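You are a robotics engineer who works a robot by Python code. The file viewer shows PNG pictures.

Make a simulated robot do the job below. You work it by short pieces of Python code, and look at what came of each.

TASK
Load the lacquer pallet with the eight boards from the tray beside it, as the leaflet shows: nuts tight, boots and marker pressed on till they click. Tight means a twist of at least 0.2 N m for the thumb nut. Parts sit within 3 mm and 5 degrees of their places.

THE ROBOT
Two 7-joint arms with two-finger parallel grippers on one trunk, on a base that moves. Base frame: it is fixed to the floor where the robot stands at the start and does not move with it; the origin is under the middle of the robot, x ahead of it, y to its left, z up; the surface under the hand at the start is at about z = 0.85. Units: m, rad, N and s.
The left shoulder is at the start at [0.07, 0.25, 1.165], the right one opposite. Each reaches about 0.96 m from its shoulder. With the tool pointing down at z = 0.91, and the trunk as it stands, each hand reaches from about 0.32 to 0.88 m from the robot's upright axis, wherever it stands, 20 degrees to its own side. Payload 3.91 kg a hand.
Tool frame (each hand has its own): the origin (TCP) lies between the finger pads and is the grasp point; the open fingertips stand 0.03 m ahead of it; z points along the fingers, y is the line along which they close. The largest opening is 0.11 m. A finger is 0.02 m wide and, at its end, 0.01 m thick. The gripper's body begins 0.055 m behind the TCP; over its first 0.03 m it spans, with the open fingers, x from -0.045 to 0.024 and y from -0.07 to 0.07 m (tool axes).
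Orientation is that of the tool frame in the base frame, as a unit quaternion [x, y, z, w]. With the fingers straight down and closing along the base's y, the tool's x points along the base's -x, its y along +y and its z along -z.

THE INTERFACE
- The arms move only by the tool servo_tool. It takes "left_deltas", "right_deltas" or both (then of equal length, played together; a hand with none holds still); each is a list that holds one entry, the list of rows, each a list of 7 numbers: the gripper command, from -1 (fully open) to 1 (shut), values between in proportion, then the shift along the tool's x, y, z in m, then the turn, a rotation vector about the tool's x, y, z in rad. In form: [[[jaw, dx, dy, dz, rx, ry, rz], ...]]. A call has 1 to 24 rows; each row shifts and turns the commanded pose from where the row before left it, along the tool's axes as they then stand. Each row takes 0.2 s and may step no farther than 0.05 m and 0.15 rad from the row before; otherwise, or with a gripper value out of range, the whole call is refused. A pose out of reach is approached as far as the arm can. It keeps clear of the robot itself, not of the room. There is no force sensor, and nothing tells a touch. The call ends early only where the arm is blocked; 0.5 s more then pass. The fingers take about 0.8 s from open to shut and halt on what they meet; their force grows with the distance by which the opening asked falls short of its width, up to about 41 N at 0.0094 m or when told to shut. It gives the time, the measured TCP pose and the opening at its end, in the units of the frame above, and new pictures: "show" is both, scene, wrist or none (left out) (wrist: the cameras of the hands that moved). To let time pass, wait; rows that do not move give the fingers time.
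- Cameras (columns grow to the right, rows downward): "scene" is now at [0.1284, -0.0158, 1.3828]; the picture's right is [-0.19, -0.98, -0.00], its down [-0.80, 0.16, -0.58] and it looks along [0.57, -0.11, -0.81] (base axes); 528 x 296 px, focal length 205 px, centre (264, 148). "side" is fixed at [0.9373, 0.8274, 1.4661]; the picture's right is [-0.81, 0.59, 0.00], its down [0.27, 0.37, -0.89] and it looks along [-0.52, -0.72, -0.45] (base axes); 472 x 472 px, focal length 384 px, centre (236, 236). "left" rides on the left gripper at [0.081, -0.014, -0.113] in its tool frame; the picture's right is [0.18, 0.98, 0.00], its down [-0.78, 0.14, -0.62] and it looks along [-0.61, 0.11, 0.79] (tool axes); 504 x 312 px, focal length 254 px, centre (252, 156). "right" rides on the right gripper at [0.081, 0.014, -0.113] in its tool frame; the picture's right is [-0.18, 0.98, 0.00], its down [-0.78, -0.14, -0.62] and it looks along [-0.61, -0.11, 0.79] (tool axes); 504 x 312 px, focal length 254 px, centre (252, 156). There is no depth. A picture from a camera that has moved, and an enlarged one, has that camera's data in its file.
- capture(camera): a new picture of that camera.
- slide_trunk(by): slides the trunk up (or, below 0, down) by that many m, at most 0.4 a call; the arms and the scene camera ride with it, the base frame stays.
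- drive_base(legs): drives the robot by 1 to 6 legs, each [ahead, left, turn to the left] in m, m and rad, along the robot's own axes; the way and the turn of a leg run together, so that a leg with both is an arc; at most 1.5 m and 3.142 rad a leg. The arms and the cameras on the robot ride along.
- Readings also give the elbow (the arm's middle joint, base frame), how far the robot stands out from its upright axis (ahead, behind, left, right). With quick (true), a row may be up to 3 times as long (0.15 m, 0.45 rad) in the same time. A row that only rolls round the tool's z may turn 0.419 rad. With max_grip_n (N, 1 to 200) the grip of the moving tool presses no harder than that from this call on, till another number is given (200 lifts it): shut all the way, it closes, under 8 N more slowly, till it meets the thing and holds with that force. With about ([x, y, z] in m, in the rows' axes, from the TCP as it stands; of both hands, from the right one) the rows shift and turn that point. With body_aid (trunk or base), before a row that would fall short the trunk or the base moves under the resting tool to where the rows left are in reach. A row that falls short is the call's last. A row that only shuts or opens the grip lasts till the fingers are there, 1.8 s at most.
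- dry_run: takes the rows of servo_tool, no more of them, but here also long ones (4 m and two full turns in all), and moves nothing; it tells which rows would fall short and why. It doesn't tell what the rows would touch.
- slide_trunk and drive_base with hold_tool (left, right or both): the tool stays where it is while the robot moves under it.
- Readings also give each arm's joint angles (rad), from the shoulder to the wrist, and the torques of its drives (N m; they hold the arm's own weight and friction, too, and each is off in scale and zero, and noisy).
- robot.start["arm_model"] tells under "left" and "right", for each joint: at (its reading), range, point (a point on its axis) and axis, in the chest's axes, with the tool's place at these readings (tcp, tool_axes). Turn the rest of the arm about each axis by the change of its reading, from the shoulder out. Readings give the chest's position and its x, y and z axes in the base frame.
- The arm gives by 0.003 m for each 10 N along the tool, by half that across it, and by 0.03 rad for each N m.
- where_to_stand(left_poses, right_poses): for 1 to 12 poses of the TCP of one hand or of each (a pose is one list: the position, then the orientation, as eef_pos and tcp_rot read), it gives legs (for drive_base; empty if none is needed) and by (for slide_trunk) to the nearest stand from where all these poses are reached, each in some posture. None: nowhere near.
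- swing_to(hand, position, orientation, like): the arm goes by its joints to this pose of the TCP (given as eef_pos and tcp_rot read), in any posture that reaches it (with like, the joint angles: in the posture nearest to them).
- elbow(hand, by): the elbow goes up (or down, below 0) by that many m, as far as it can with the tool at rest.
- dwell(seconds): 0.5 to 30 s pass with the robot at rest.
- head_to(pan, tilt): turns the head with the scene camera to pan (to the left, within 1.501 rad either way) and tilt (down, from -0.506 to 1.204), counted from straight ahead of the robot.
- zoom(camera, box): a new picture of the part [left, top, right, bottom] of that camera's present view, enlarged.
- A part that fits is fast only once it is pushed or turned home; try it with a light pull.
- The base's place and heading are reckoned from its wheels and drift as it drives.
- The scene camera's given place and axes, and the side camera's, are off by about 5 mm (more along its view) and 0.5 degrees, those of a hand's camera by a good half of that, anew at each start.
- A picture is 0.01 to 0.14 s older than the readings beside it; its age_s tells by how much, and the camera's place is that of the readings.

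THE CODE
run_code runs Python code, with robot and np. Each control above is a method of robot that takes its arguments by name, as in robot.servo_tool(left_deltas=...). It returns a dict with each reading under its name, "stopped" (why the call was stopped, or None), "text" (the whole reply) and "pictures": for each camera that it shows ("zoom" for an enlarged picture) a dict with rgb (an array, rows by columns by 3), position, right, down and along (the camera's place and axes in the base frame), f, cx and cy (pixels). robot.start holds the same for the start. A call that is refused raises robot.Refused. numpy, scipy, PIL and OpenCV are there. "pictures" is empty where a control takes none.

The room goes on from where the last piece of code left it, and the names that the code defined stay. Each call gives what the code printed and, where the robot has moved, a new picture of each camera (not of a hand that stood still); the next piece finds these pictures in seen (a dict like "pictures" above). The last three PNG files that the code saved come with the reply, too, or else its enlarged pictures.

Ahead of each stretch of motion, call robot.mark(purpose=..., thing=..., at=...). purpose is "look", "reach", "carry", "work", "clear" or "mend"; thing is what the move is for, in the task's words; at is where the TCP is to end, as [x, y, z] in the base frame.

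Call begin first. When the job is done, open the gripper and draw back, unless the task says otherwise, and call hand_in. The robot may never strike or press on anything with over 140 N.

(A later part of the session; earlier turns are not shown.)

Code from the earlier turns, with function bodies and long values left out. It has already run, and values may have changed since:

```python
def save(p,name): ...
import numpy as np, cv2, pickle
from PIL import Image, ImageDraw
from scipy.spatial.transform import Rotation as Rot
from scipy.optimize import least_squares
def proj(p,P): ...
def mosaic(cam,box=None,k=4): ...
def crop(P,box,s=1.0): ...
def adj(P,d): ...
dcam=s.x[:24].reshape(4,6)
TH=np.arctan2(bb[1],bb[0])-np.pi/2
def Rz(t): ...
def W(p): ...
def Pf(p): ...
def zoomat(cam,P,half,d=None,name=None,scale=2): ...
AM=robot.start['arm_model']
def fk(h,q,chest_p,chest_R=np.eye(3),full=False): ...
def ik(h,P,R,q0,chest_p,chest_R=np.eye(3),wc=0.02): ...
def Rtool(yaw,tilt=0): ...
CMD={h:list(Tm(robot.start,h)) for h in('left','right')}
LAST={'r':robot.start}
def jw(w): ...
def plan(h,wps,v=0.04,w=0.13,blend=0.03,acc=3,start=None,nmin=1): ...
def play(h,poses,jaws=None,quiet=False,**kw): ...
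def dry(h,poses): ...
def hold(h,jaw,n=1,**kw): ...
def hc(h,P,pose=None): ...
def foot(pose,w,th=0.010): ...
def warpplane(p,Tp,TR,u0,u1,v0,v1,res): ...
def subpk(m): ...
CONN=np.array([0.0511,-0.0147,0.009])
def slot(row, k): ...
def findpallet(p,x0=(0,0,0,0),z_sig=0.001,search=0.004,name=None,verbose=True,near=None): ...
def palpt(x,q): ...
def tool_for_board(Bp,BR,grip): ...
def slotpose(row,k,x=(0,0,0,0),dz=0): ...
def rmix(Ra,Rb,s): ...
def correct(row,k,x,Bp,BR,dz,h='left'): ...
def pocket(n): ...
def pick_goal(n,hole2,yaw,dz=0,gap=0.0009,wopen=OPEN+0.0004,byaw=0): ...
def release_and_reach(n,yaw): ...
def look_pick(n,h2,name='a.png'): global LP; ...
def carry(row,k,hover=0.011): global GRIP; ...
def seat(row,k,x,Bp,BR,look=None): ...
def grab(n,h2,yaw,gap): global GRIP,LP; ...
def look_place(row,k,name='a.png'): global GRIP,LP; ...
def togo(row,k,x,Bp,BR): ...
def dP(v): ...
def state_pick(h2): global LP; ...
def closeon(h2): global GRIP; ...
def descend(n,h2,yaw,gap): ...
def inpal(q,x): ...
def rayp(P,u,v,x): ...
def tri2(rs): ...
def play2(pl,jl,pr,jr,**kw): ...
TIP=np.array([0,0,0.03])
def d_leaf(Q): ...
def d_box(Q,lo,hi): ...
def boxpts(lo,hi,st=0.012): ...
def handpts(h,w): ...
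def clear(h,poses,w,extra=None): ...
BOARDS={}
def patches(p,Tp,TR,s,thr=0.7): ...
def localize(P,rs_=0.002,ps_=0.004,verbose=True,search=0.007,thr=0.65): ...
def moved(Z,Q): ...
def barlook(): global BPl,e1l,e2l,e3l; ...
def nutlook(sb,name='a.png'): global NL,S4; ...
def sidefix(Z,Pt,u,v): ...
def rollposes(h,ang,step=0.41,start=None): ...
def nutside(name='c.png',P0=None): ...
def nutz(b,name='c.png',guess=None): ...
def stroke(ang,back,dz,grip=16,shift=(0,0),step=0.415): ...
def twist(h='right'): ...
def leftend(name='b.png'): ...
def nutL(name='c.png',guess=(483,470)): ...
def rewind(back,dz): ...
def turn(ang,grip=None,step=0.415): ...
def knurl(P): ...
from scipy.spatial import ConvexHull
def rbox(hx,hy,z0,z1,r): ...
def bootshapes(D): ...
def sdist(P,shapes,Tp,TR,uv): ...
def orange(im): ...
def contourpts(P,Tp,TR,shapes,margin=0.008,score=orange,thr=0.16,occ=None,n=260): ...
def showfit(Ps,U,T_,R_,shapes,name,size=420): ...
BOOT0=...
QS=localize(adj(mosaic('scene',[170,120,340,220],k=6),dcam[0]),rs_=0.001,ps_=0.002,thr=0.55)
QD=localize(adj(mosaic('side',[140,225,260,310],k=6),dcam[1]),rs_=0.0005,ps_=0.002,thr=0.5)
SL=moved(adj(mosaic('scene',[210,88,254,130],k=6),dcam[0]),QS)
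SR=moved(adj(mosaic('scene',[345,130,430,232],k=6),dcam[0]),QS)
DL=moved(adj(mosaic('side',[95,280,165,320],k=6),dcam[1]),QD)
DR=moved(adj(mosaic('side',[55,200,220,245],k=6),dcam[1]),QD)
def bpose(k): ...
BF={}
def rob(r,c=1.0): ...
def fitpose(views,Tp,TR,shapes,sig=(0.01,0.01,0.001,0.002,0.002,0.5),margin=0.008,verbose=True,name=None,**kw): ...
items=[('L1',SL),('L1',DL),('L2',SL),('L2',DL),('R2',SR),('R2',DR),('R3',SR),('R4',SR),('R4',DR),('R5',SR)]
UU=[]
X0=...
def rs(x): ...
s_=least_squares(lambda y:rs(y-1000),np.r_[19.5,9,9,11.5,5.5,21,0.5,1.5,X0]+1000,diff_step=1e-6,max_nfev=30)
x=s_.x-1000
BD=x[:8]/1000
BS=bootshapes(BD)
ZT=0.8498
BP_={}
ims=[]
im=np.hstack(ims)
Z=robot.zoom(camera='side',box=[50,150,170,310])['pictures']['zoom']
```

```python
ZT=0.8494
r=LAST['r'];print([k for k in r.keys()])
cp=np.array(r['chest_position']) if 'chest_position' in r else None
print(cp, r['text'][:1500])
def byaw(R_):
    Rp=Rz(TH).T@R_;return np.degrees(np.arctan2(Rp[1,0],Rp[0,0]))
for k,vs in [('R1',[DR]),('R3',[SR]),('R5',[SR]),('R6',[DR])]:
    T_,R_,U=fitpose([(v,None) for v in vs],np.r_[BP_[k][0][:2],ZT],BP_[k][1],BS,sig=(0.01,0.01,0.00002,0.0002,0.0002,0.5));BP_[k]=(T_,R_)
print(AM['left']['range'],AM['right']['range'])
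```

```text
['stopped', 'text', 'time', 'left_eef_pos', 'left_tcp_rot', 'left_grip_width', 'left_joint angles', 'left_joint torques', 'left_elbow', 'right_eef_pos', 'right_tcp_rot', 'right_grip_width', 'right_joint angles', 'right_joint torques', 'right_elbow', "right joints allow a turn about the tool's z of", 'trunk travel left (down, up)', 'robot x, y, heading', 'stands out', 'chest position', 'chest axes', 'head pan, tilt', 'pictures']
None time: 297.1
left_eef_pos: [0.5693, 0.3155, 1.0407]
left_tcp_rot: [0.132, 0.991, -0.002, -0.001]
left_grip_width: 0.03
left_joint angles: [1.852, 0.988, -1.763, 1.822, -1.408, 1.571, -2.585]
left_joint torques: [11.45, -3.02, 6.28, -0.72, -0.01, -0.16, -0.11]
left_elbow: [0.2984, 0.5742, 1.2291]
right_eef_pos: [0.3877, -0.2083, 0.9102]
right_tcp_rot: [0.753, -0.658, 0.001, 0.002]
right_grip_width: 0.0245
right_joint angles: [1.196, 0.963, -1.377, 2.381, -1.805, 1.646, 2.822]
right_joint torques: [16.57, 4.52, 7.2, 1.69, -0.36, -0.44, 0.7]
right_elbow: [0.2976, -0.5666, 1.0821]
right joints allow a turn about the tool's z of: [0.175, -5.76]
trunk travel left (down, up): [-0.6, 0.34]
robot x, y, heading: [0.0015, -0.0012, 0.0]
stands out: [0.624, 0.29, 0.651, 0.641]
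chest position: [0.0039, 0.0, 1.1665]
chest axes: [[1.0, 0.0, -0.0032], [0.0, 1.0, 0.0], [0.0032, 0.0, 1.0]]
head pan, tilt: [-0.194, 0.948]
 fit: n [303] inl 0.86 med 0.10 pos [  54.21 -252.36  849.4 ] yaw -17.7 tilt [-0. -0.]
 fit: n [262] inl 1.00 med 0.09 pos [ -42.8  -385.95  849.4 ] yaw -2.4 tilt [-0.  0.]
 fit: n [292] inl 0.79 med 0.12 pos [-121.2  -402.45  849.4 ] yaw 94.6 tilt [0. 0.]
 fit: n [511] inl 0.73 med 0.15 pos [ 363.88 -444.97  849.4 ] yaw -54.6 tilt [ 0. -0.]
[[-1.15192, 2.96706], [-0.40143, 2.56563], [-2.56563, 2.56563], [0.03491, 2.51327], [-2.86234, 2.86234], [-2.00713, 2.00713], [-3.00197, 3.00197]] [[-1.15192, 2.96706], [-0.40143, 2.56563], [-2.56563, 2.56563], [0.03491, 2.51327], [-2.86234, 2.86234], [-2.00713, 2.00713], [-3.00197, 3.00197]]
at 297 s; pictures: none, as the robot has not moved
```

```python
cp=np.array(r['chest position'])
ZG=ZT+0.0105
def conn(key):
    Tp,TR=BOARDS[key];return Tp+TR@CONN
print(CONN);print({k:(np.round(Pf(conn(k))*1000,1),round(byaw(BOARDS[k][1]),1)) for k in BOARDS})
def opt(h,k,y,tl,q0):
    P=Pf(BP_[k][0]);P[2]=ZG;R=Rtool(y,tl);p=W(P)-R@TIP
    q=np.array(q0,float);q[6]=np.clip(q[6],-3,3)
    q,e,m,el=ik(h,p,R,q,cp)
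    _,_,pp,_=fk(h,q,cp,np.eye(3),True)
    fa=Pf(np.array([pp[3]+(pp[5]-pp[3])*s for s in np.linspace(0,1,20)]))
    print(k,'yaw %.0f tilt %.0f e%.3f m%.2f'%(y,tl,e,m),np.round(q,2),'clear',clear(h,[(p,R),(p+[0,0,0.03],R),(p+[0,0,0.06],R)],0.03),'at grasp',clear(h,[(p,R)],0.03),'forearm axis-leaf %.0f'%(d_leaf(fa).min()*1000),'wrist',np.round(Pf(pp[5]),3))
    return q
qr=np.array(r['right_joint angles']);ql=np.array(r['left_joint angles'])
for k in ['R1','R2','R3','R4','R5','R6']:
    y=byaw(BP_[k][1])
    for yy in (y,y-180):
        for tl in ((0,) if k!='R6' else (0,15,-15)):
            q0=qr.copy();q0[6]=2.82-np.radians(yy+248)-0.3
            opt('right',k,yy,tl,q0)
for k in ['L1','L2']:
    y=byaw(BP_[k][1])
    for yy in (y,y+180):
        for tl in (0,15,25,-15,-25):
            q0=ql.copy();q0[6]=-1.9+np.radians(yy)
            opt('left',k,yy,tl,q0)
for h,keys,ys,qq in(('left',[('F',0),('F',1)],(90,-90,270),ql),('right',[('F',2),('F',3),('N',0),('N',1),('N',2),('N',3)],(-90,),qr)):
    for key in keys:
        for y in ys:
            R=Rtool(y);p=conn(key);p[2]=0.908;q0=qq.copy();q0[6]=np.clip(-1.9+np.radians(y) if h=='left' else 0,-3,3)
            q,e,m,el=ik(h,p,R,q0,cp);print(h,key,y,'e%.3f m%.2f'%(e,m),np.round(q,2),clear(h,[(p,R)],0.03))
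```

```text
[ 0.0511 -0.0147  0.009 ]
{('N', 0): (array([-88.7, 102.1, 875.6]), np.float64(-179.7)), ('N', 1): (array([-88. ,  27.4, 875.6]), np.float64(-179.8)), ('N', 2): (array([-88. , -46.5, 875.6]), np.float64(-180.0)), ('N', 3): (array([ -88.9, -120.7,  875.6]), np.float64(-179.8)), ('F', 0): (array([ 88.6, 120.6, 875.6]), np.float64(0.2)), ('F', 1): (array([ 88.3,  45.9, 875.6]), np.float64(-0.1)), ('F', 2): (array([ 88.4, -28.1, 875.6]), np.float64(0.1)), ('F', 3): (array([  88.4, -102.3,  875.6]), np.float64(-0.0))}
R1 yaw -18 tilt 0 e0.000 m0.25 [ 1.33  1.2  -1.58  2.26 -1.78  1.45 -1.49] clear [ 69. 253. 392.] at grasp [ 69. 253. 392.] forearm axis-leaf 205 wrist [ 0.054 -0.252  1.08 ]
R1 yaw -198 tilt 0 e0.000 m0.25 [ 1.32  1.2  -1.57  2.26 -1.79  1.45  1.65] clear [ 66. 254. 391.] at grasp [ 66. 254. 391.] forearm axis-leaf 205 wrist [ 0.054 -0.252  1.08 ]
R2 yaw 3 tilt 0 e0.000 m0.45 [ 1.07  1.55 -1.32  2.07 -1.7   1.36 -2.4 ] clear [ 25.  82. 570.] at grasp [ 25.  82. 570.] forearm axis-leaf 159 wrist [ 0.101 -0.428  1.08 ]
R2 yaw -177 tilt 0 e0.000 m0.45 [ 1.06  1.55 -1.3   2.07 -1.7   1.36  0.74] clear [ 25.  82. 570.] at grasp [ 25.  82. 570.] forearm axis-leaf 159 wrist [ 0.101 -0.428  1.08 ]
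R3 yaw -2 tilt 0 e0.000 m0.02 [ 0.8   1.74 -1.21  2.49 -1.83  1.24 -2.01] clear [148. 125. 529.] at grasp [148. 125. 529.] forearm axis-leaf 281 wrist [-0.043 -0.386  1.08 ]
R3 yaw -182 tilt 0 e0.000 m0.02 [ 0.83  1.73 -1.24  2.49 -1.83  1.24  1.13] clear [140. 126. 528.] at grasp [140. 126. 528.] forearm axis-leaf 281 wrist [-0.043 -0.386  1.08 ]
R4 yaw 0 tilt 0 e0.096 m0.00 [ 0.93  1.5  -1.37  2.51 -1.99  1.43 -1.65] clear [205. 226. 441.] at grasp [205. 226. 441.] forearm axis-leaf 274 wrist [-0.045 -0.323  1.056]
R4 yaw -180 tilt 0 e0.097 m0.00 [ 0.93  1.5  -1.37  2.51 -1.99  1.43  1.49] clear [197. 227. 441.] at grasp [197. 227. 441.] forearm axis-leaf 274 wrist [-0.045 -0.323  1.056]
R5 yaw 95 tilt 0 e0.095 m0.00 [-0.44  2.49 -0.67  2.51 -2.59  0.32 -2.81] clear [220. 129. 539.] at grasp [220. 129. 539.] forearm axis-leaf 311 wrist [-0.076 -0.435  1.078]
R5 yaw -85 tilt 0 e0.084 m0.00 [ 0.73  1.97 -1.35  2.51 -1.96  1.05 -0.56] clear [220. 137. 510.] at grasp [220. 137. 510.] forearm axis-leaf 317 wrist [-0.086 -0.444  1.068]
R6 yaw -55 tilt 0 e0.000 m0.58 [ 1.42  0.99 -1.57  1.07 -1.58  1.43 -1.85] clear [  2.  59. 556.] at grasp [ 28.  59. 556.] forearm axis-leaf 64 wrist [ 0.364 -0.445  1.08 ]
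R6 yaw -55 tilt 15 e0.000 m0.47 [ 1.42  0.91 -1.59  0.78 -1.31  1.54 -2.08] clear [ 21.  33. 591.] at grasp [ 45.  33. 591.] forearm axis-leaf 99 wrist [ 0.397 -0.491  1.072]
R6 yaw -55 tilt -15 e0.000 m0.63 [ 1.43  1.03 -1.62  1.27 -1.85  1.37 -1.63] clear [  1.  80. 522.] at grasp [  2.  80. 522.] forearm axis-leaf 21 wrist [ 0.331 -0.399  1.072]
R6 yaw -235 tilt 0 e0.000 m0.58 [ 1.42  0.99 -1.57  1.07 -1.58  1.43  1.29] clear [ 16.  36. 584.] at grasp [ 36.  36. 584.] forearm axis-leaf 64 wrist [ 0.364 -0.445  1.08 ]
R6 yaw -235 tilt 15 e0.000 m0.63 [ 1.43  1.03 -1.61  1.27 -1.86  1.38  1.51] clear [  2.  75. 556.] at grasp [  2.  75. 556.] forearm axis-leaf 21 wrist [ 0.331 -0.399  1.072]
R6 yaw -235 tilt -15 e0.000 m0.47 [ 1.43  0.91 -1.61  0.78 -1.29  1.53  1.06] clear [ 43.   2. 608.] at grasp [ 69.   2. 608.] forearm axis-leaf 99 wrist [ 0.397 -0.491  1.072]
L1 yaw -6 tilt 0 e0.000 m0.57 [ 1.53  0.23 -1.74  1.3  -1.56  1.39 -2.43] clear [ 14. 618.  42.] at grasp [ 14. 618.  42.] forearm axis-leaf 132 wrist [0.199 0.11  1.08 ]
L1 yaw -6 tilt 15 e0.000 m0.40 [ 1.52  0.09 -1.77  1.01 -1.37  1.6  -2.6 ] clear [  7. 615.  42.] at grasp [  7. 615.  42.] forearm axis-leaf 94 wrist [0.255 0.104 1.072]
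L1 yaw -6 tilt 25 e0.000 m0.25 [ 1.5  -0.03 -1.81  0.75 -1.27  1.76 -2.73] clear [  7. 612.  41.] at grasp [  8. 612.  41.] forearm axis-leaf 79 wrist [0.291 0.1   1.059]
L1 yaw -6 tilt -15 e0.000 m0.73 [ 1.53  0.33 -1.77  1.54 -1.81  1.19 -2.23] clear [ 35. 620.  34.] at grasp [ 35. 620.  34.] forearm axis-leaf 171 wrist [0.142 0.115 1.072]
L1 yaw -6 tilt -25 e0.000 m0.76 [ 1.53  0.39 -1.81  1.66 -2.02  1.09 -2.08] clear [ 49. 622.  29.] at grasp [ 49. 622.  29.] forearm axis-leaf 193 wrist [0.106 0.119 1.059]
L1 yaw 174 tilt 0 e0.000 m0.62 [ 1.53  0.23 -1.74  1.3  -1.56  1.39  0.71] clear [ 17. 618.  41.] at grasp [ 17. 618.  41.] forearm axis-leaf 132 wrist [0.199 0.11  1.08 ]
L1 yaw 174 tilt 15 e0.000 m0.74 [ 1.49  0.34 -1.71  1.54 -1.84  1.23  0.9 ] clear [ 38. 621.  33.] at grasp [ 38. 621.  33.] forearm axis-leaf 171 wrist [0.142 0.116 1.072]
L1 yaw 174 tilt 25 e0.000 m0.80 [ 1.48  0.4  -1.74  1.66 -2.05  1.13  1.04] clear [ 51. 622.  28.] at grasp [ 51. 622.  28.] forearm axis-leaf 193 wrist [0.106 0.119 1.059]
L1 yaw 174 tilt -15 e0.000 m0.43 [ 1.54  0.08 -1.81  1.01 -1.33  1.58  0.54] clear [  7. 615.  43.] at grasp [  7. 615.  43.] forearm axis-leaf 94 wrist [0.255 0.104 1.072]
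L1 yaw 174 tilt -25 e0.000 m0.28 [ 1.52 -0.04 -1.88  0.75 -1.2   1.73  0.4 ] clear [  7. 613.  41.] at grasp [  8. 613.  41.] forearm axis-leaf 79 wrist [0.291 0.1   1.059]
L2 yaw 37 tilt 0 e0.000 m0.47 [ 1.5   0.07 -1.71  0.98 -1.54  1.41 -1.83] clear [  0. 581.  54.] at grasp [  9. 581.  54.] forearm axis-leaf 85 wrist [0.259 0.093 1.08 ]
L2 yaw 37 tilt 15 e0.000 m0.38 [ 1.47 -0.02 -1.69  0.67 -1.3   1.55 -2.07] clear [ 23. 605.  38.] at grasp [ 23. 605.  38.] forearm axis-leaf 107 wrist [0.305 0.128 1.072]
L2 yaw 37 tilt 25 e0.001 m0.22 [ 1.43 -0.18 -1.65  0.28 -1.23  1.72 -2.29] clear [ 29. 623.  27.] at grasp [ 29. 623.  27.] forearm axis-leaf 132 wrist [0.333 0.15  1.059]
L2 yaw 37 tilt -15 e0.000 m0.50 [ 1.53  0.1  -1.77  1.19 -1.8   1.35 -1.6 ] clear [  1. 556.  69.] at grasp [  1. 556.  69.] forearm axis-leaf 89 wrist [0.214 0.059 1.072]
L2 yaw 37 tilt -25 e0.000 m0.49 [ 1.55  0.09 -1.84  1.29 -1.96  1.34 -1.45] clear [  0. 541.  77.] at grasp [  0. 541.  77.] forearm axis-leaf 100 wrist [0.186 0.037 1.059]
L2 yaw 217 tilt 0 e0.000 m0.47 [ 1.5   0.07 -1.72  0.98 -1.54  1.41  1.31] clear [  0. 601.  56.] at grasp [  5. 601.  56.] forearm axis-leaf 85 wrist [0.259 0.093 1.08 ]
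L2 yaw 217 tilt 15 e0.000 m0.50 [ 1.52  0.1  -1.77  1.19 -1.8   1.35  1.54] clear [  0. 579.  70.] at grasp [  0. 579.  70.] forearm axis-leaf 89 wrist [0.214 0.059 1.072]
L2 yaw 217 tilt 25 e0.000 m0.50 [ 1.54  0.09 -1.83  1.29 -1.97  1.34  1.69] clear [  0. 566.  78.] at grasp [  0. 566.  78.] forearm axis-leaf 100 wrist [0.186 0.037 1.059]
L2 yaw 217 tilt -15 e0.000 m0.38 [ 1.48 -0.02 -1.71  0.67 -1.29  1.54  1.07] clear [ 18. 615.  40.] at grasp [ 18. 615.  40.] forearm axis-leaf 107 wrist [0.305 0.128 1.072]
L2 yaw 217 tilt -25 e0.000 m0.22 [ 1.43 -0.18 -1.67  0.28 -1.21  1.71  0.85] clear [ 27. 625.  30.] at grasp [ 27. 625.  30.] forearm axis-leaf 132 wrist [0.333 0.15  1.059]
left ('F', 0) 90 e0.000 m0.63 [ 1.58  0.43 -1.77  1.75 -1.59  1.38 -0.51] [ 99. 595.  54.]
left ('F', 0) -90 e0.194 m0.00 [ 1.6   0.42 -1.79  1.75 -1.58  1.36 -3.  ] [ 97. 626.  82.]
left ('F', 0) 270 e0.000 m0.37 [ 1.57  0.43 -1.75  1.75 -1.6   1.39  2.63] [ 97. 626.  82.]
left ('F', 1) 90 e0.000 m0.64 [ 1.59  0.26 -1.78  1.7  -1.57  1.37 -0.4 ] [ 69. 521. 104.]
left ('F', 1) -90 e0.161 m0.00 [ 1.59  0.26 -1.78  1.7  -1.57  1.37 -3.  ] [ 69. 551. 109.]
left ('F', 1) 270 e0.000 m0.26 [ 1.59  0.26 -1.78  1.7  -1.57  1.37  2.74] [ 69. 551. 109.]
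right ('F', 2) -90 e0.000 m0.59 [ 1.55  0.56 -1.74  1.93 -1.64  1.41  0.06] [ 64. 477. 161.]
right ('F', 3) -90 e0.000 m0.47 [ 1.53  0.76 -1.72  2.05 -1.68  1.43 -0.02] [ 59. 403. 226.]
right ('N', 0) -90 e0.000 m0.51 [ 1.59  0.1  -1.78  1.99 -1.63  1.37  0.58] [231. 610.  91.]
right ('N', 1) -90 e0.000 m0.32 [ 1.59  0.28 -1.8   2.19 -1.68  1.38  0.61] [223. 536. 120.]
right ('N', 2) -90 e0.000 m0.15 [ 1.56  0.48 -1.8   2.36 -1.74  1.41  0.59] [219. 463. 177.]
right ('N', 3) -90 e0.000 m0.01 [ 1.51  0.72 -1.79  2.51 -1.8   1.45  0.5 ] [215. 389. 243.]
at 297 s; pictures: none, as the robot has not moved
```

```python
OFF={'right':np.array([-0.0018,0.0005,0.0012]),'left':np.array([-0.002,0.0015,0.001])}
ZG=ZT+0.009+0.002
def grasp_pose(h,k,flip,tilt=0,off=None):
    y=byaw(BP_[k][1])+flip;R=Rtool(y,tilt);P=Pf(BP_[k][0]);P[2]=ZG+0.010*abs(np.sin(np.radians(tilt)))
    # the pad's middle sits over the tab's middle
    P=P-(OFF[h] if off is None else off)
    return W(P)-R@TIP+ (R[:,2]*[1,1,0])*0.004,R
def fingers(tool,w):
    p,R=tool;out=[]
    for s in(1,-1):
        c=[[x,s*y,z] for x in(-.0105,.0105) for y,z in((w/2,0.0305),(w/2+0.0105,0.0305))]+[[x,s*y,-0.055] for x in(-.013,.013) for y in(w/2,w/2+0.02)]
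        out.append(p+np.array(c)@R.T)
    return out
def intool(tool,T_,R_):
    p,R=tool;return R.T@(T_-p),R.T@R_
h='right';p,R=grasp_pose(h,'R1',-180);p0,R0_=CMD[h]
ps=plan(h,[(p0+[0,0,0.035],R0_),(p+[0,0,0.05],R),(p,R)],v=0.025,w=0.13,blend=0.025)
print(len(ps),clear(h,ps,0.034),dry(h,ps)[:200])
robot.mark(purpose='clear',thing='thumb nut',at=[float(x) for x in p0+[0,0,0.035]])
hold(h,jw(0.034),quiet=True)
robot.mark(purpose='reach',thing='boot',at=[float(x) for x in p])
play(h,ps,jw(0.034))
def lookboot(h,k,name='a.png'):
    P=hc(h,mosaic(h,[150,90,350,260],k=5));w=LAST['r'][h+'_grip_width']
    T_,R_,U=fitpose([(P,fingers(P['tool'],w))],*BP_[k],BS,sig=(0.01,0.01,0.003,0.002,0.002,0.3))
    t,Rt=intool(P['tool'],T_,R_);print(' boot in tool',np.round(t*1000,2),'yaw %.1f'%np.degrees(np.arctan(Rt[1,0]/Rt[0,0])))
    Image.fromarray(showfit([P],U,T_,R_,BS,'ret',size=600)).save(name);return P,T_,R_
GP,T_,R_=lookboot(h,'R1')
```

```text
12 [ 64. 254. 309.] every row is in reach
t300.4 right tcp(P) [  54.1 -253.6  892.5] err(P,mm) [-1.9  -0.78  3.3 ] rot [ 0.002  -0.     -0.0003] w 0.0344 q [ 1.18  1.2  -1.38  2.28 -1.8   1.52  1.64] 
 fit: n [283] inl 1.00 med 0.03 pos [  56.38 -254.67  849.65] yaw -18.4 tilt [-0.  0.]
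 boot in tool [ 0.94  1.68 39.55] yaw 0.6
at 300 s; pictures: scene, right, side, a.png
```

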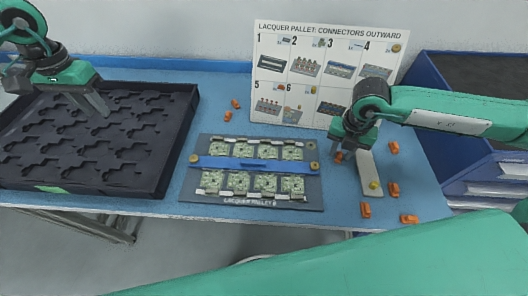

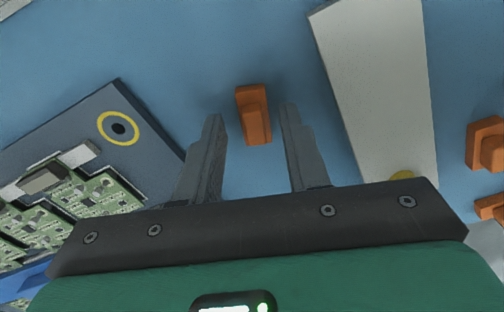

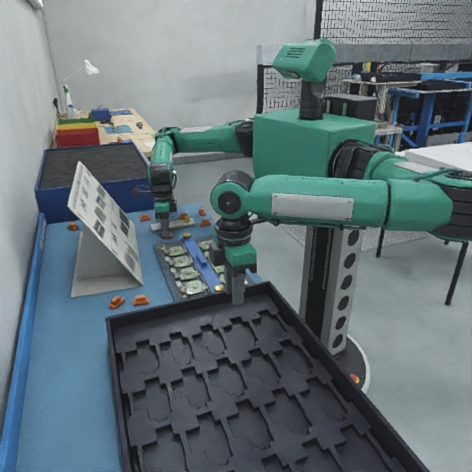

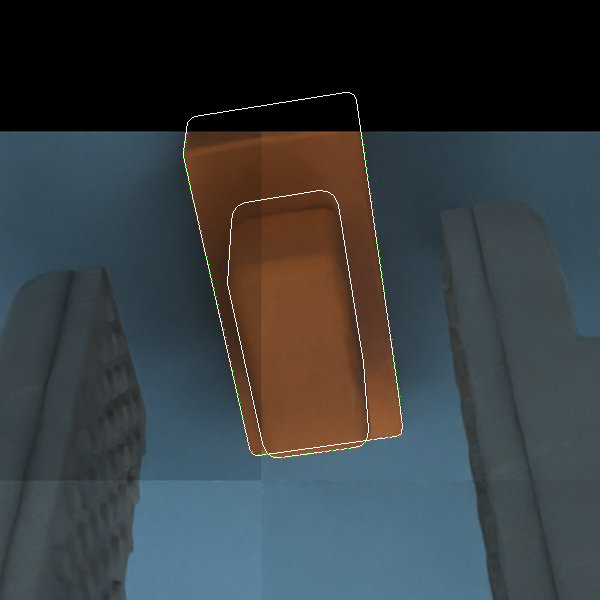

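```python
def lookboot(h,k,name='a.png',sz=0.003):
    P=hc(h,mosaic(h,[195,62,315,168],k=6));w=LAST['r'][h+'_grip_width']
    T_,R_,U=fitpose([(P,fingers(P['tool'],w))],*BP_[k],BS,sig=(0.01,0.01,sz,0.002,0.002,0.3))
    t,Rt=intool(P['tool'],T_,R_);print(' boot in tool',np.round(t*1000,2),'yaw %.1f'%np.degrees(np.arctan(Rt[1,0]/Rt[0,0])))
    I=Image.fromarray(showfit([P],U,T_,R_,BS,'ret',size=600));I.save(name);return P,T_,R_
GP,T_,R_=lookboot(h,'R1')
Q=localize(hc('right',mosaic('right',[0,120,200,260],k=4)))
print(np.round(Pf(Q['tool'][0])*1000,2))
QS=localize(adj(mosaic('scene',[170,120,340,220],k=6),dcam[0]),rs_=0.001,ps_=0.002,thr=0.55)
Z=moved(zoomat('scene',BP_['R1'][0]+[0,0,0.015],22,dcam[0],None,2),QS)
QD=localize(adj(mosaic('side',[140,225,260,310],k=6),dcam[1]),rs_=0.0005,ps_=0.002,thr=0.5)
Z2=moved(zoomat('side',BP_['R1'][0]+[0,0,0.015],20,dcam[1],None,2),QD)
def drawf(Z,tool,w,name=None):
    I=Image.fromarray(np.asarray(Z['rgb']).astype(np.uint8));d=ImageDraw.Draw(I)
    for f in foot(tool,w): d.line([tuple(x) for x in proj(Z,W(np.array(f)))],fill=(255,0,255))
    if name: I.save(name)
    return np.array(I)
drawf(Z,Q['tool'],0.0344,'b.png');drawf(Z2,Q['tool'],0.0344,'c.png');
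```

```text
fit: n [278] inl 1.00 med 0.03 pos [  56.37 -254.66  849.68] yaw -18.3 tilt [-0.  0.]
 boot in tool [ 0.93  1.67 39.52] yaw 0.5
 loc: boards 4 n 40 rms 0.09 shift [-0.4   1.36  3.1 ] rot [-0.0022 -0.0002  0.0026] tool true-cmd [-0.48  0.93  3.  ]
[  55.53 -251.93  892.2 ]
 loc: boards 8 n 184 rms 0.10 shift [ 0.16 -0.52 -0.7 ] rot [ 0.001  -0.0006  0.001 ] 
 loc: boards 8 n 116 rms 0.12 shift [-0.22  0.69 -3.38] rot [-0.0026 -0.0005  0.    ]
at 300 s; pictures: a.png, b.png, c.png
```

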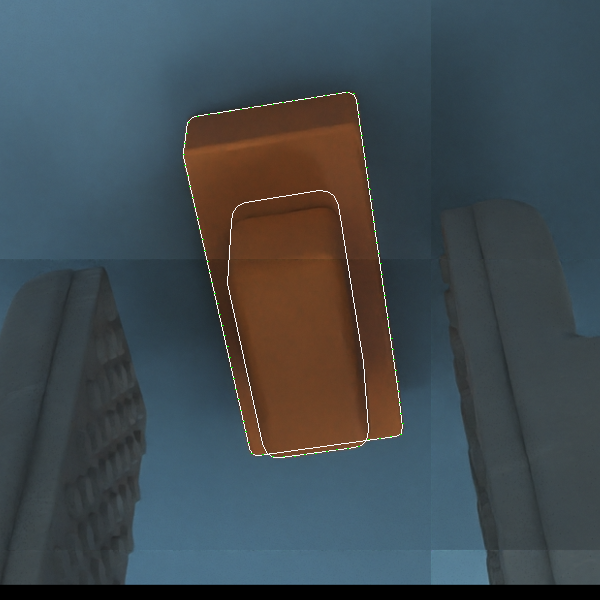

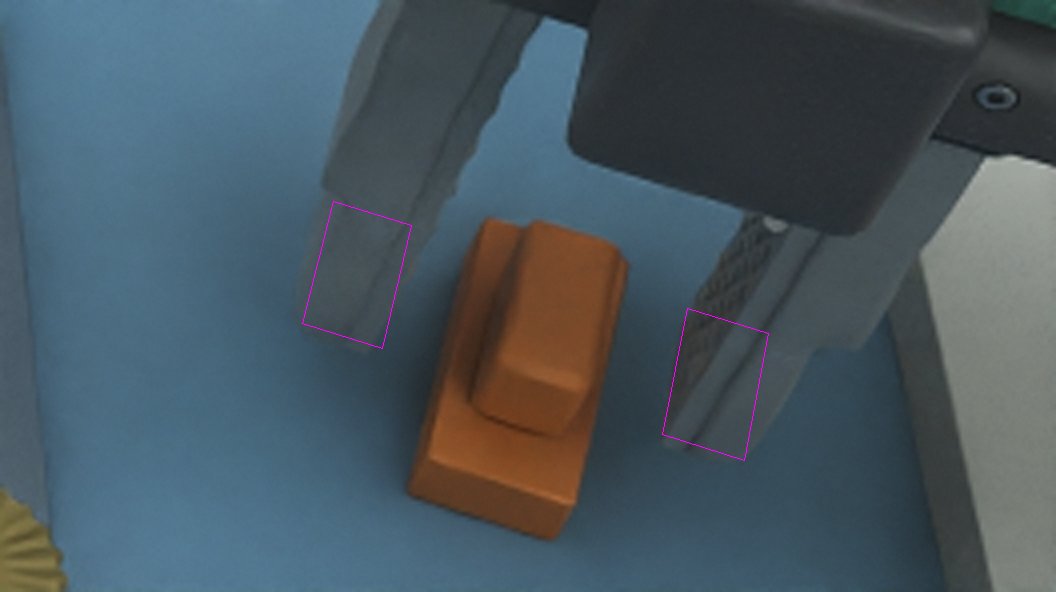

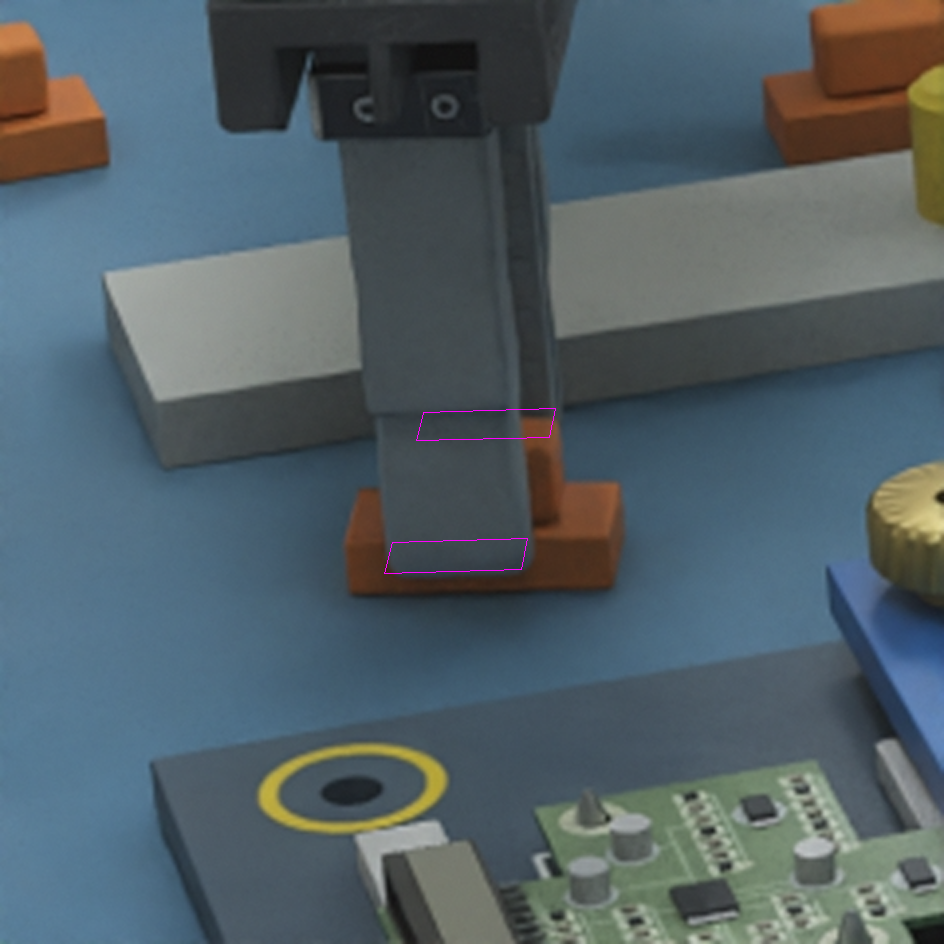

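```python
GQ=moved(GP,Q) if False else None
# hand picture placed by the boards
Pc=hc(h,mosaic(h,[195,62,315,168],k=6),pose=Q['tool'])
T_,R_,U=fitpose([(Pc,None)],*BP_['R1'],BS,sig=(0.01,0.01,0.00002,0.0002,0.0002,0.3));uv=U[0]
def rs(x):
    D_=BD.copy();D_[[0,1,2,6]]=x[3:7]/1000;D_[5]=x[7]/1000;T2=W([x[0]/1000,x[1]/1000,ZT]);R2=Rz(TH+np.radians(x[2]))
    return np.r_[rob(sdist(Pc,bootshapes(D_),T2,R2,uv)*np.linalg.norm(T2-Pc['position'])/Pc['f']/0.0001),(x[7]-21.9)/0.2,(x[5]-9.2)/0.3]
s_=least_squares(lambda y:rs(y-1000),np.r_[Pf(T_)[:2]*1000,byaw(R_),19.5,9,9,0.9,21.8]+1000,diff_step=1e-6);print(np.round(s_.x-1000,2),np.median(np.abs(s_.fun))*0.1)
BDH=BD.copy();BDH[[0,1,2,6,5]]=(s_.x[3:8]-1000)/1000;BDH[3]+=0.0002;BDH[4]+=0.0002;BSH=bootshapes(BDH)
p,R=CMD[h]
robot.mark(purpose='reach',thing='boot',at=[float(x) for x in p+R@[0,0.001,0.002]])
play(h,[(p+R@[0,0.001,0.002],R)],jw(0.026),quiet=True,max_grip_n=200)
hold(h,1.0)
def inhand(h,name='a.png',t0=(0,0,0.0408),sz=0.001):
    P=hc(h,mosaic(h,[195,62,315,168],k=6));w=LAST['r'][h+'_grip_width'];p,R=P['tool']
    R0_=Rz(np.arctan2(R[1,0],R[0,0]))
    T_,R_,U=fitpose([(P,fingers(P['tool'],w))],p+R@np.array(t0),R0_,BSH,sig=(0.01,0.01,sz,0.03,0.03,0.05))
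    t,Rt=intool(P['tool'],T_,R_);print(' boot in tool',np.round(t*1000,2),'yaw %.1f'%np.degrees(np.arctan(Rt[1,0]/Rt[0,0])),'up',np.round(Rt[:,2],3))
    I=Image.fromarray(showfit([P],U,T_,R_,BSH,'ret',size=600));I.save(name);return P,t,Rt
IP,t,Rt=inhand(h)
```

```text
fit: n [278] inl 0.68 med 0.14 pos [  54.67 -253.11  849.4 ] yaw -17.5 tilt [-0.  0.]
[  54.28 -252.99  -18.21   19.89    9.23    9.07    0.82   22.51] 0.02306580832089569
t302.1 right tcp(P) [  52.2 -253.1  889.4] err(P,mm) [-3.5  0.7  2.2] rot [0.0001 0.004  0.0085] w 0.0108 q [ 1.17  1.2  -1.38  2.28 -1.8   1.52  1.63] 
 fit: n [269] inl 1.00 med 0.03 pos [  54.48 -253.41  846.31] yaw -17.1 tilt [0.003 0.015]
 boot in tool [-1.18 -0.03 40.9 ] yaw -0.2 up [-0.005 -0.015 -1.   ]
at 302 s; pictures: scene, right, side, a.png
```

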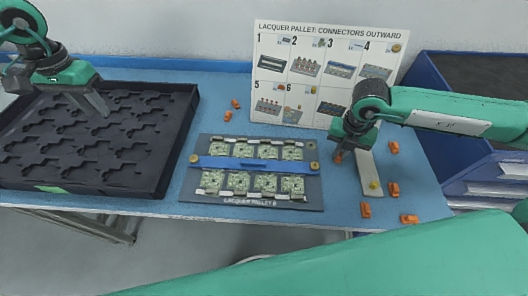

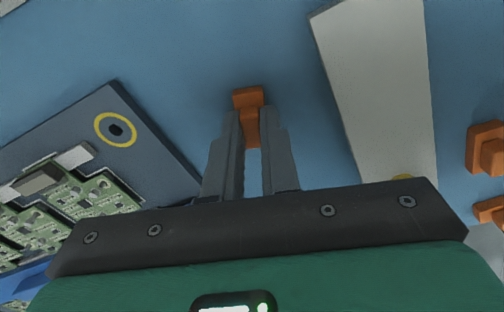

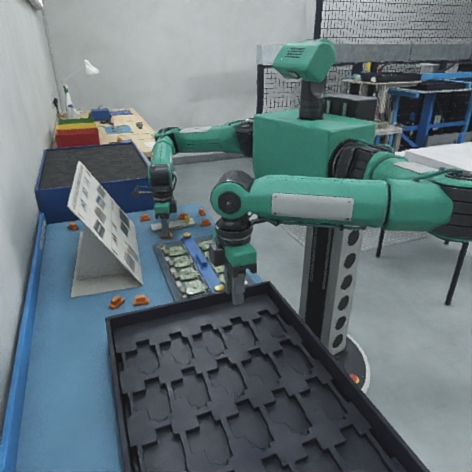

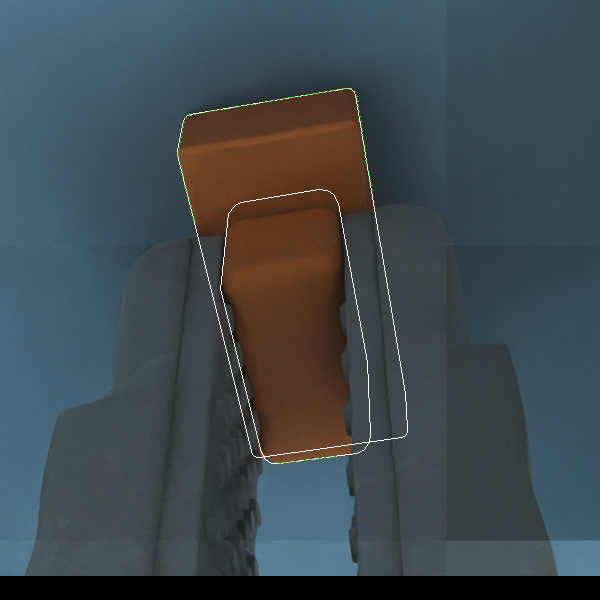

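```python
HELD={'right':(t,Rt)}
ZC=0.8756
def hover_pose(h,key,yaw,tilt=0,gap=0.005,off=None):
    t,Rt=HELD[h];R=Rtool(yaw+(byaw(BOARDS[key][1])+90)%180-90,tilt)
    P=Pf(conn(key));P[2]=ZC+gap;P=P-(OFF[h] if off is None else off)
    return W(P)-R@t,R
def lochand(h,box=[60,0,450,190]):
    return localize(hc(h,mosaic(h,box,k=4)))
def locscene(): return localize(adj(mosaic('scene',SBOX,k=6),dcam[0]),rs_=0.001,ps_=0.002,thr=0.55)
SBOX=[170,120,340,220]
CBOX=np.array([[x,y,z] for x in(-.0065,.0065) for y in(-.017,.017) for z in(-.009,0)])
def drawc(I,P,key,f=lambda q:q):
    d=ImageDraw.Draw(I);Tp,TR=BOARDS[key];c=conn(key)
    q=f(proj(P,c+np.array([[.0065,.017,0],[.0065,-.017,0],[-.0065,-.017,0],[-.0065,.017,0],[.0065,.017,0]])@TR.T));d.line([tuple(x) for x in q],fill=(255,0,255))
def measure(h,key,name='a.png',usescene=True):
    Q=lochand(h);w=LAST['r'][h+'_grip_width'];tool=Q['tool'];t,Rt=HELD[h]
    P=hc(h,mosaic(h,[195,50,315,168],k=6),pose=tool)
    views=[(P,fingers(tool,w))]
    Tp=tool[0]+tool[1]@t;TR=tool[1]@Rt;c=conn(key)
    def rel(T_,R_,nm):
        Rp=Rz(TH).T@R_;dy=(byaw(R_)-90-byaw(BOARDS[key][1])+90)%180-90
        print(' %s boot-conn (a,b,z) %s dyaw %.2f up %s'%(nm,np.round((T_-c)@Rz(TH)*1000,2),dy,np.round(Rp[:2,2],3)));return (T_-c)@Rz(TH),dy
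    out={'Q':Q};out['held']=rel(Tp,TR,'by held pose')
    T_,R_,U=fitpose(views,Tp,TR,BSH,sig=(0.005,0.005,0.0003,0.01,0.01,0.03),margin=0.004,thr=THR[h],verbose=False)
    out['hand']=rel(T_,R_,'hand cam');out['pose']=(T_,R_)
    ims=[showfit([P],U,T_,R_,BSH,'ret',size=600)]
    if usescene:
        try:
            QS=locscene();u,v=proj(QS,c);Z=moved(adj(mosaic('scene',[int(u-20),int(v-24),int(u+20),int(v+16)],k=6),dcam[0]),QS)
            T2,R2,U2=fitpose(views+[(Z,fingers(tool,w))],T_,R_,BSM,sig=(0.005,0.005,0.002,0.01,0.01,0.03),margin=0.003,thr=0.25,verbose=False)
            out['both']=rel(T2,R2,'both (%d)'%len(U2[1]));ims.append(showfit([Z],U2[1:],T_,R_,BSH,'ret',size=600));out['Z']=Z
        except Exception as e: print('scene',repr(e))
    Image.fromarray(np.hstack(ims)).save(name);out['P']=P
    return out
THR={'right':0.27,'left':0.27};BSM=BSH
p,R=hover_pose(h,('F',3),-90,off=np.array([-0.0023,0.001,0.0015]));p0,R0_=CMD[h]
ps=plan(h,[(p0+[0,0,0.04],rmix(R0_,R,0.12)),(p+[0,0,0.014],R),(p,R)],v=0.022,w=0.14,blend=0.02)
print(len(ps),clear(h,ps,0.012),dry(h,ps)[:200])
robot.mark(purpose='carry',thing='boot',at=[float(x) for x in p])
play(h,ps)
M=measure(h,('F',3))
```

```text
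17 [ 65. 253. 231.] every row is in reach
t306.0 right tcp(P) [  88.3 -102.5  921.3] err(P,mm) [-2.4  -0.35  1.3 ] rot [ 0.0016 -0.0012  0.0034] w 0.0108 q [ 1.33  0.77 -1.44  2.07 -1.74  1.62 -0.03] 
 loc: boards 3 n 47 rms 0.10 shift [-2.13  2.05  1.14] rot [-0.0013 -0.0007  0.0049] tool true-cmd [-1.66  1.84  1.23]
 by held pose boot-conn (a,b,z) [0.75 0.81 4.73] dyaw 0.62 up [-0.018 -0.004]
 hand cam boot-conn (a,b,z) [0.8  0.87 4.78] dyaw 0.73 up [-0.019 -0.005]
 loc: boards 8 n 184 rms 0.10 shift [ 0.18 -0.62 -0.73] rot [ 0.0011 -0.0005  0.001 ] 
 both (0) boot-conn (a,b,z) [0.83 0.96 4.94] dyaw 0.76 up [-0.02  -0.006]
at 306 s; pictures: scene, right, side, a.png
```

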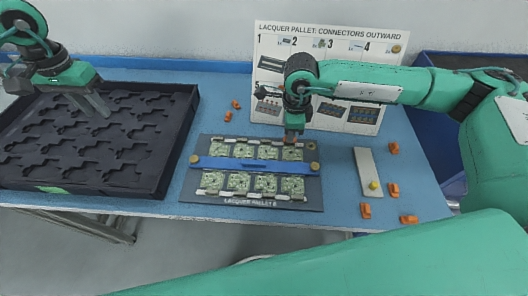

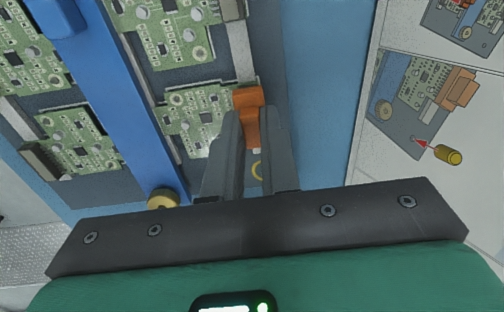

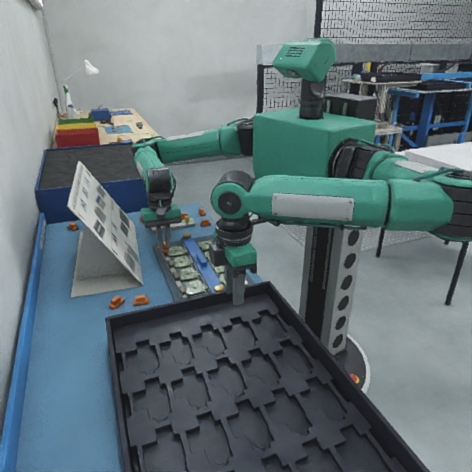

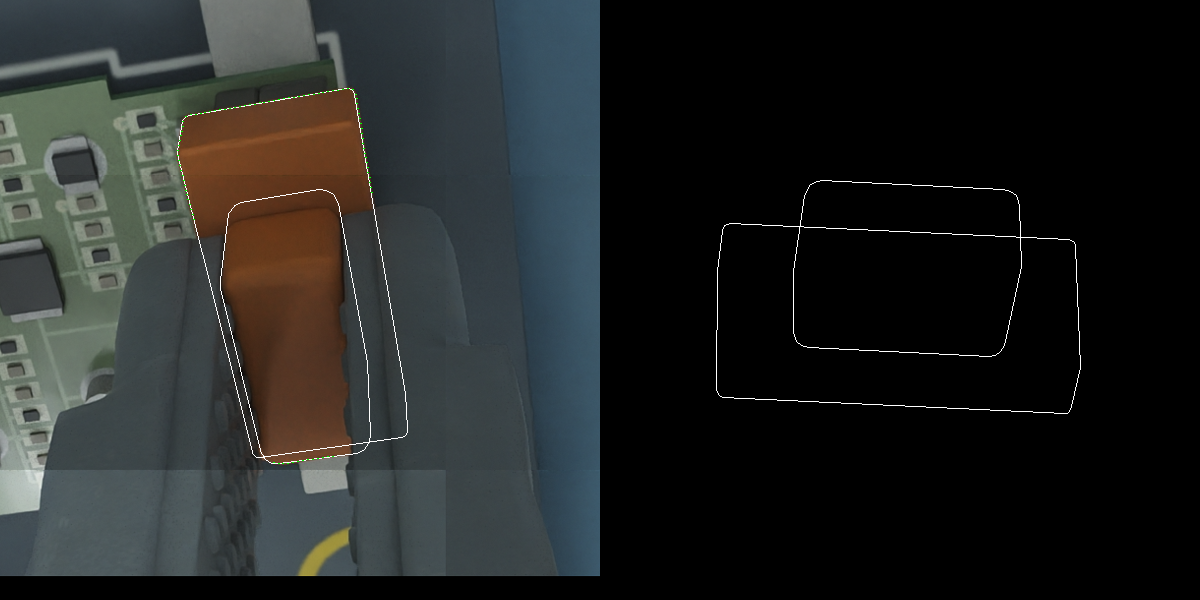

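```python
def viewat(cam,Q,c,hw,i):
    b=moved(adj(robot.capture(camera=cam)['pictures'][cam],dcam[i]),Q);u,v=proj(b,c)
    return moved(adj(mosaic(cam,[int(u-hw),int(v-hw),int(u+hw),int(v+hw)],k=6),dcam[i]),Q)
def locside(): return localize(adj(mosaic('side',[140,225,260,310],k=6),dcam[1]),rs_=0.0005,ps_=0.002,thr=0.5)
def overlay(P,T_,R_,key,U=None,size=600,shapes=None,hwm=0.034,boot=True):
    shapes=shapes or BSH
    c=proj(P,T_+R_@[0,0,0.004]);hw=hwm*P['f']/((T_-P['position'])@P['along']);s=size/(2*hw)
    M_=np.array([[s,0,-(c[0]-hw)*s+0.5*s-0.5],[0,s,-(c[1]-hw)*s+0.5*s-0.5]])
    I=Image.fromarray(cv2.warpAffine(np.asarray(P['rgb']).astype(np.uint8),M_,(size,size),flags=cv2.INTER_CUBIC));d=ImageDraw.Draw(I);f=lambda q:(q-(c-hw))*s
    if boot:
        for S in shapes:
            q=proj(P,T_+S@R_.T);q=f(q[ConvexHull(q).vertices]);d.line([tuple(x) for x in np.vstack([q,q[:1]])],fill=(255,255,255))
    if key is not None:
        TR=BOARDS[key][1];q=f(proj(P,conn(key)+CBOX@TR.T))
        for i in range(8):
            for j in (1,2,4):
                if i&j==0: d.line([tuple(q[i]),tuple(q[i|j])],fill=(255,0,255))
    if U is not None:
        for q in f(U[::2]): d.point(tuple(q),fill=(0,255,0));d.point((q[0]+1,q[1]),fill=(0,255,0))
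    return np.array(I)
key=('F',3);QS=locscene();QD=locside();T_,R_=M['pose']
Zs=viewat('scene',QS,conn(key)+[0,0,0.008],20,0);Zd=viewat('side',QD,conn(key)+[0,0,0.008],20,1)
Pn=hc(h,mosaic(h,[190,0,310,60],k=6),pose=M['Q']['tool'])
Zs2=viewat('scene',QS,conn(('F',2)),20,0);Zd2=viewat('side',QD,conn(('F',2)),20,1)
I3=np.eye(3)
Image.fromarray(np.vstack([np.hstack([overlay(M['P'],T_,R_,key,size=500),overlay(Zs,T_,R_,key,size=500),overlay(Zd,T_,R_,key,size=500)]),np.hstack([overlay(x,conn(('F',2)),I3,('F',2),size=500,boot=False,hwm=0.028) for x in (Pn,Zs2,Zd2)])])).save('a.png')
```

```text
loc: boards 8 n 184 rms 0.10 shift [ 0.18 -0.61 -0.73] rot [ 0.0011 -0.0005  0.001 ] 
 loc: boards 8 n 116 rms 0.13 shift [-0.21  0.67 -3.45] rot [-0.0027 -0.0006  0.    ]
at 306 s; pictures: a.png
```

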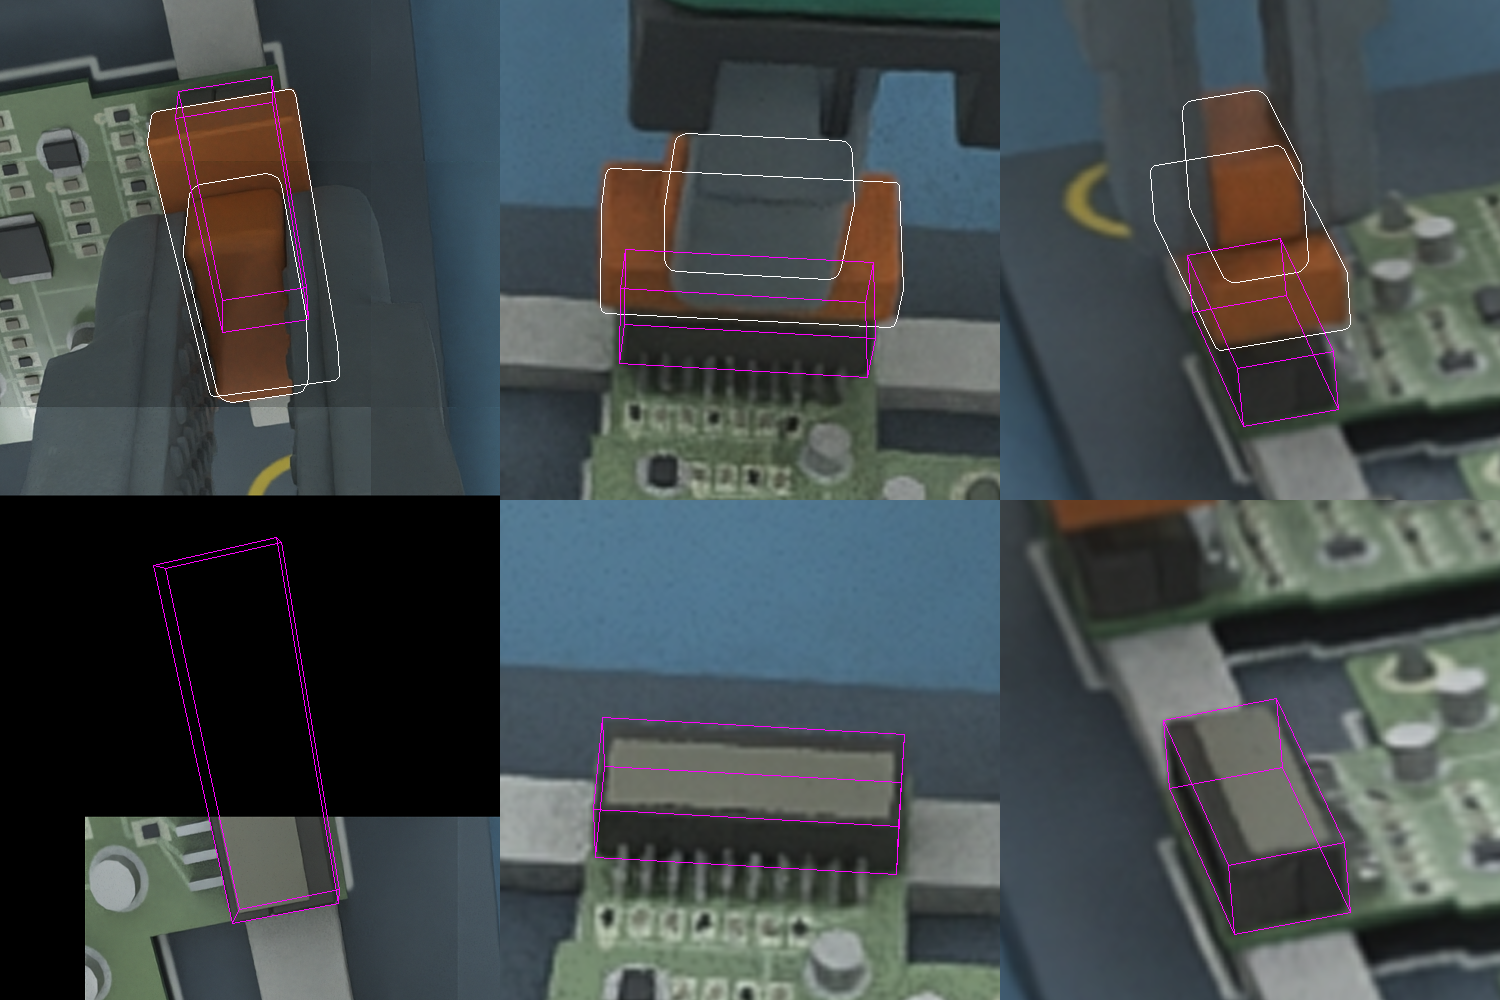

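```python
BDM=(BD+BDH)/2;BDM[5]=0.0219;BDH[5]=0.0221;BSH=bootshapes(BDH);BSM=bootshapes(BDM);print(BDH)
CAMQ={'scene':QS,'side':QD}
def measure(h,key,name='a.png',reloc=False,side=True,scene=True,box=[60,0,450,190],update=True):
    Q=lochand(h,box);w=LAST['r'][h+'_grip_width'];tool=Q['tool'];t,Rt=HELD[h]
    P=hc(h,mosaic(h,[195,50,315,168],k=6),pose=tool)
    occ=fingers(tool,w);views=[(P,occ)]
    Tp=tool[0]+tool[1]@t;TR=tool[1]@Rt;c=conn(key)
    def rel(T_,R_,nm):
        Rp=Rz(TH).T@R_;dy=(byaw(R_)-90-byaw(BOARDS[key][1])+90)%180-90
        print(' %s boot-conn (a,b,z) %s dyaw %.2f up %s'%(nm,np.round((T_-c)@Rz(TH)*1000,2),dy,np.round(Rp[:2,2],3)));return (T_-c)@Rz(TH),dy
    out={'Q':Q,'P':P};out['held']=rel(Tp,TR,'by held pose')
    if reloc: CAMQ['scene']=locscene()
    if scene: views.append((viewat('scene',CAMQ['scene'],c+[0,0,0.008],20,0),occ))
    if side: views.append((viewat('side',CAMQ['side'],c+[0,0,0.008],20,1),occ))
    T_,R_,U=fitpose(views,Tp,TR,BSH,sig=(0.005,0.005,0.002 if len(views)>1 else 0.0003,0.01,0.01,0.03),margin=0.003,thr=0.25,verbose=False)
    out['d'],out['dy']=rel(T_,R_,'fit %s'%[len(u) for u in U]);out['pose']=(T_,R_)
    t2,Rt2=intool(tool,T_,R_);print(' in tool',np.round(t2*1000,2),'was',np.round(t*1000,2))
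    if update: HELD[h]=(t2,Rt2)
    Image.fromarray(np.hstack([overlay(v[0],T_,R_,key,u,size=500) for v,u in zip(views,U)])).save(name)
    return out
M=measure(h,key)
print(LAST['r']['right_joint torques'])
```

```text
[0.0199 0.0092 0.0091 0.0118 0.0059 0.0221 0.0008 0.0018]
 loc: boards 3 n 47 rms 0.10 shift [-2.13  2.05  1.14] rot [-0.0013 -0.0007  0.0049] tool true-cmd [-1.66  1.84  1.24]
 by held pose boot-conn (a,b,z) [0.76 0.81 4.74] dyaw 0.62 up [-0.018 -0.004]
 fit [270, 367, 270] boot-conn (a,b,z) [0.74 1.35 6.07] dyaw 0.19 up [-0.001  0.004]
 in tool [-0.63 -0.04 39.57] was [-1.18 -0.03 40.9 ]
[19.9, 3.2, 8.6, 1.75, 0.21, -0.27, 0.22]
at 306 s; pictures: a.png
```

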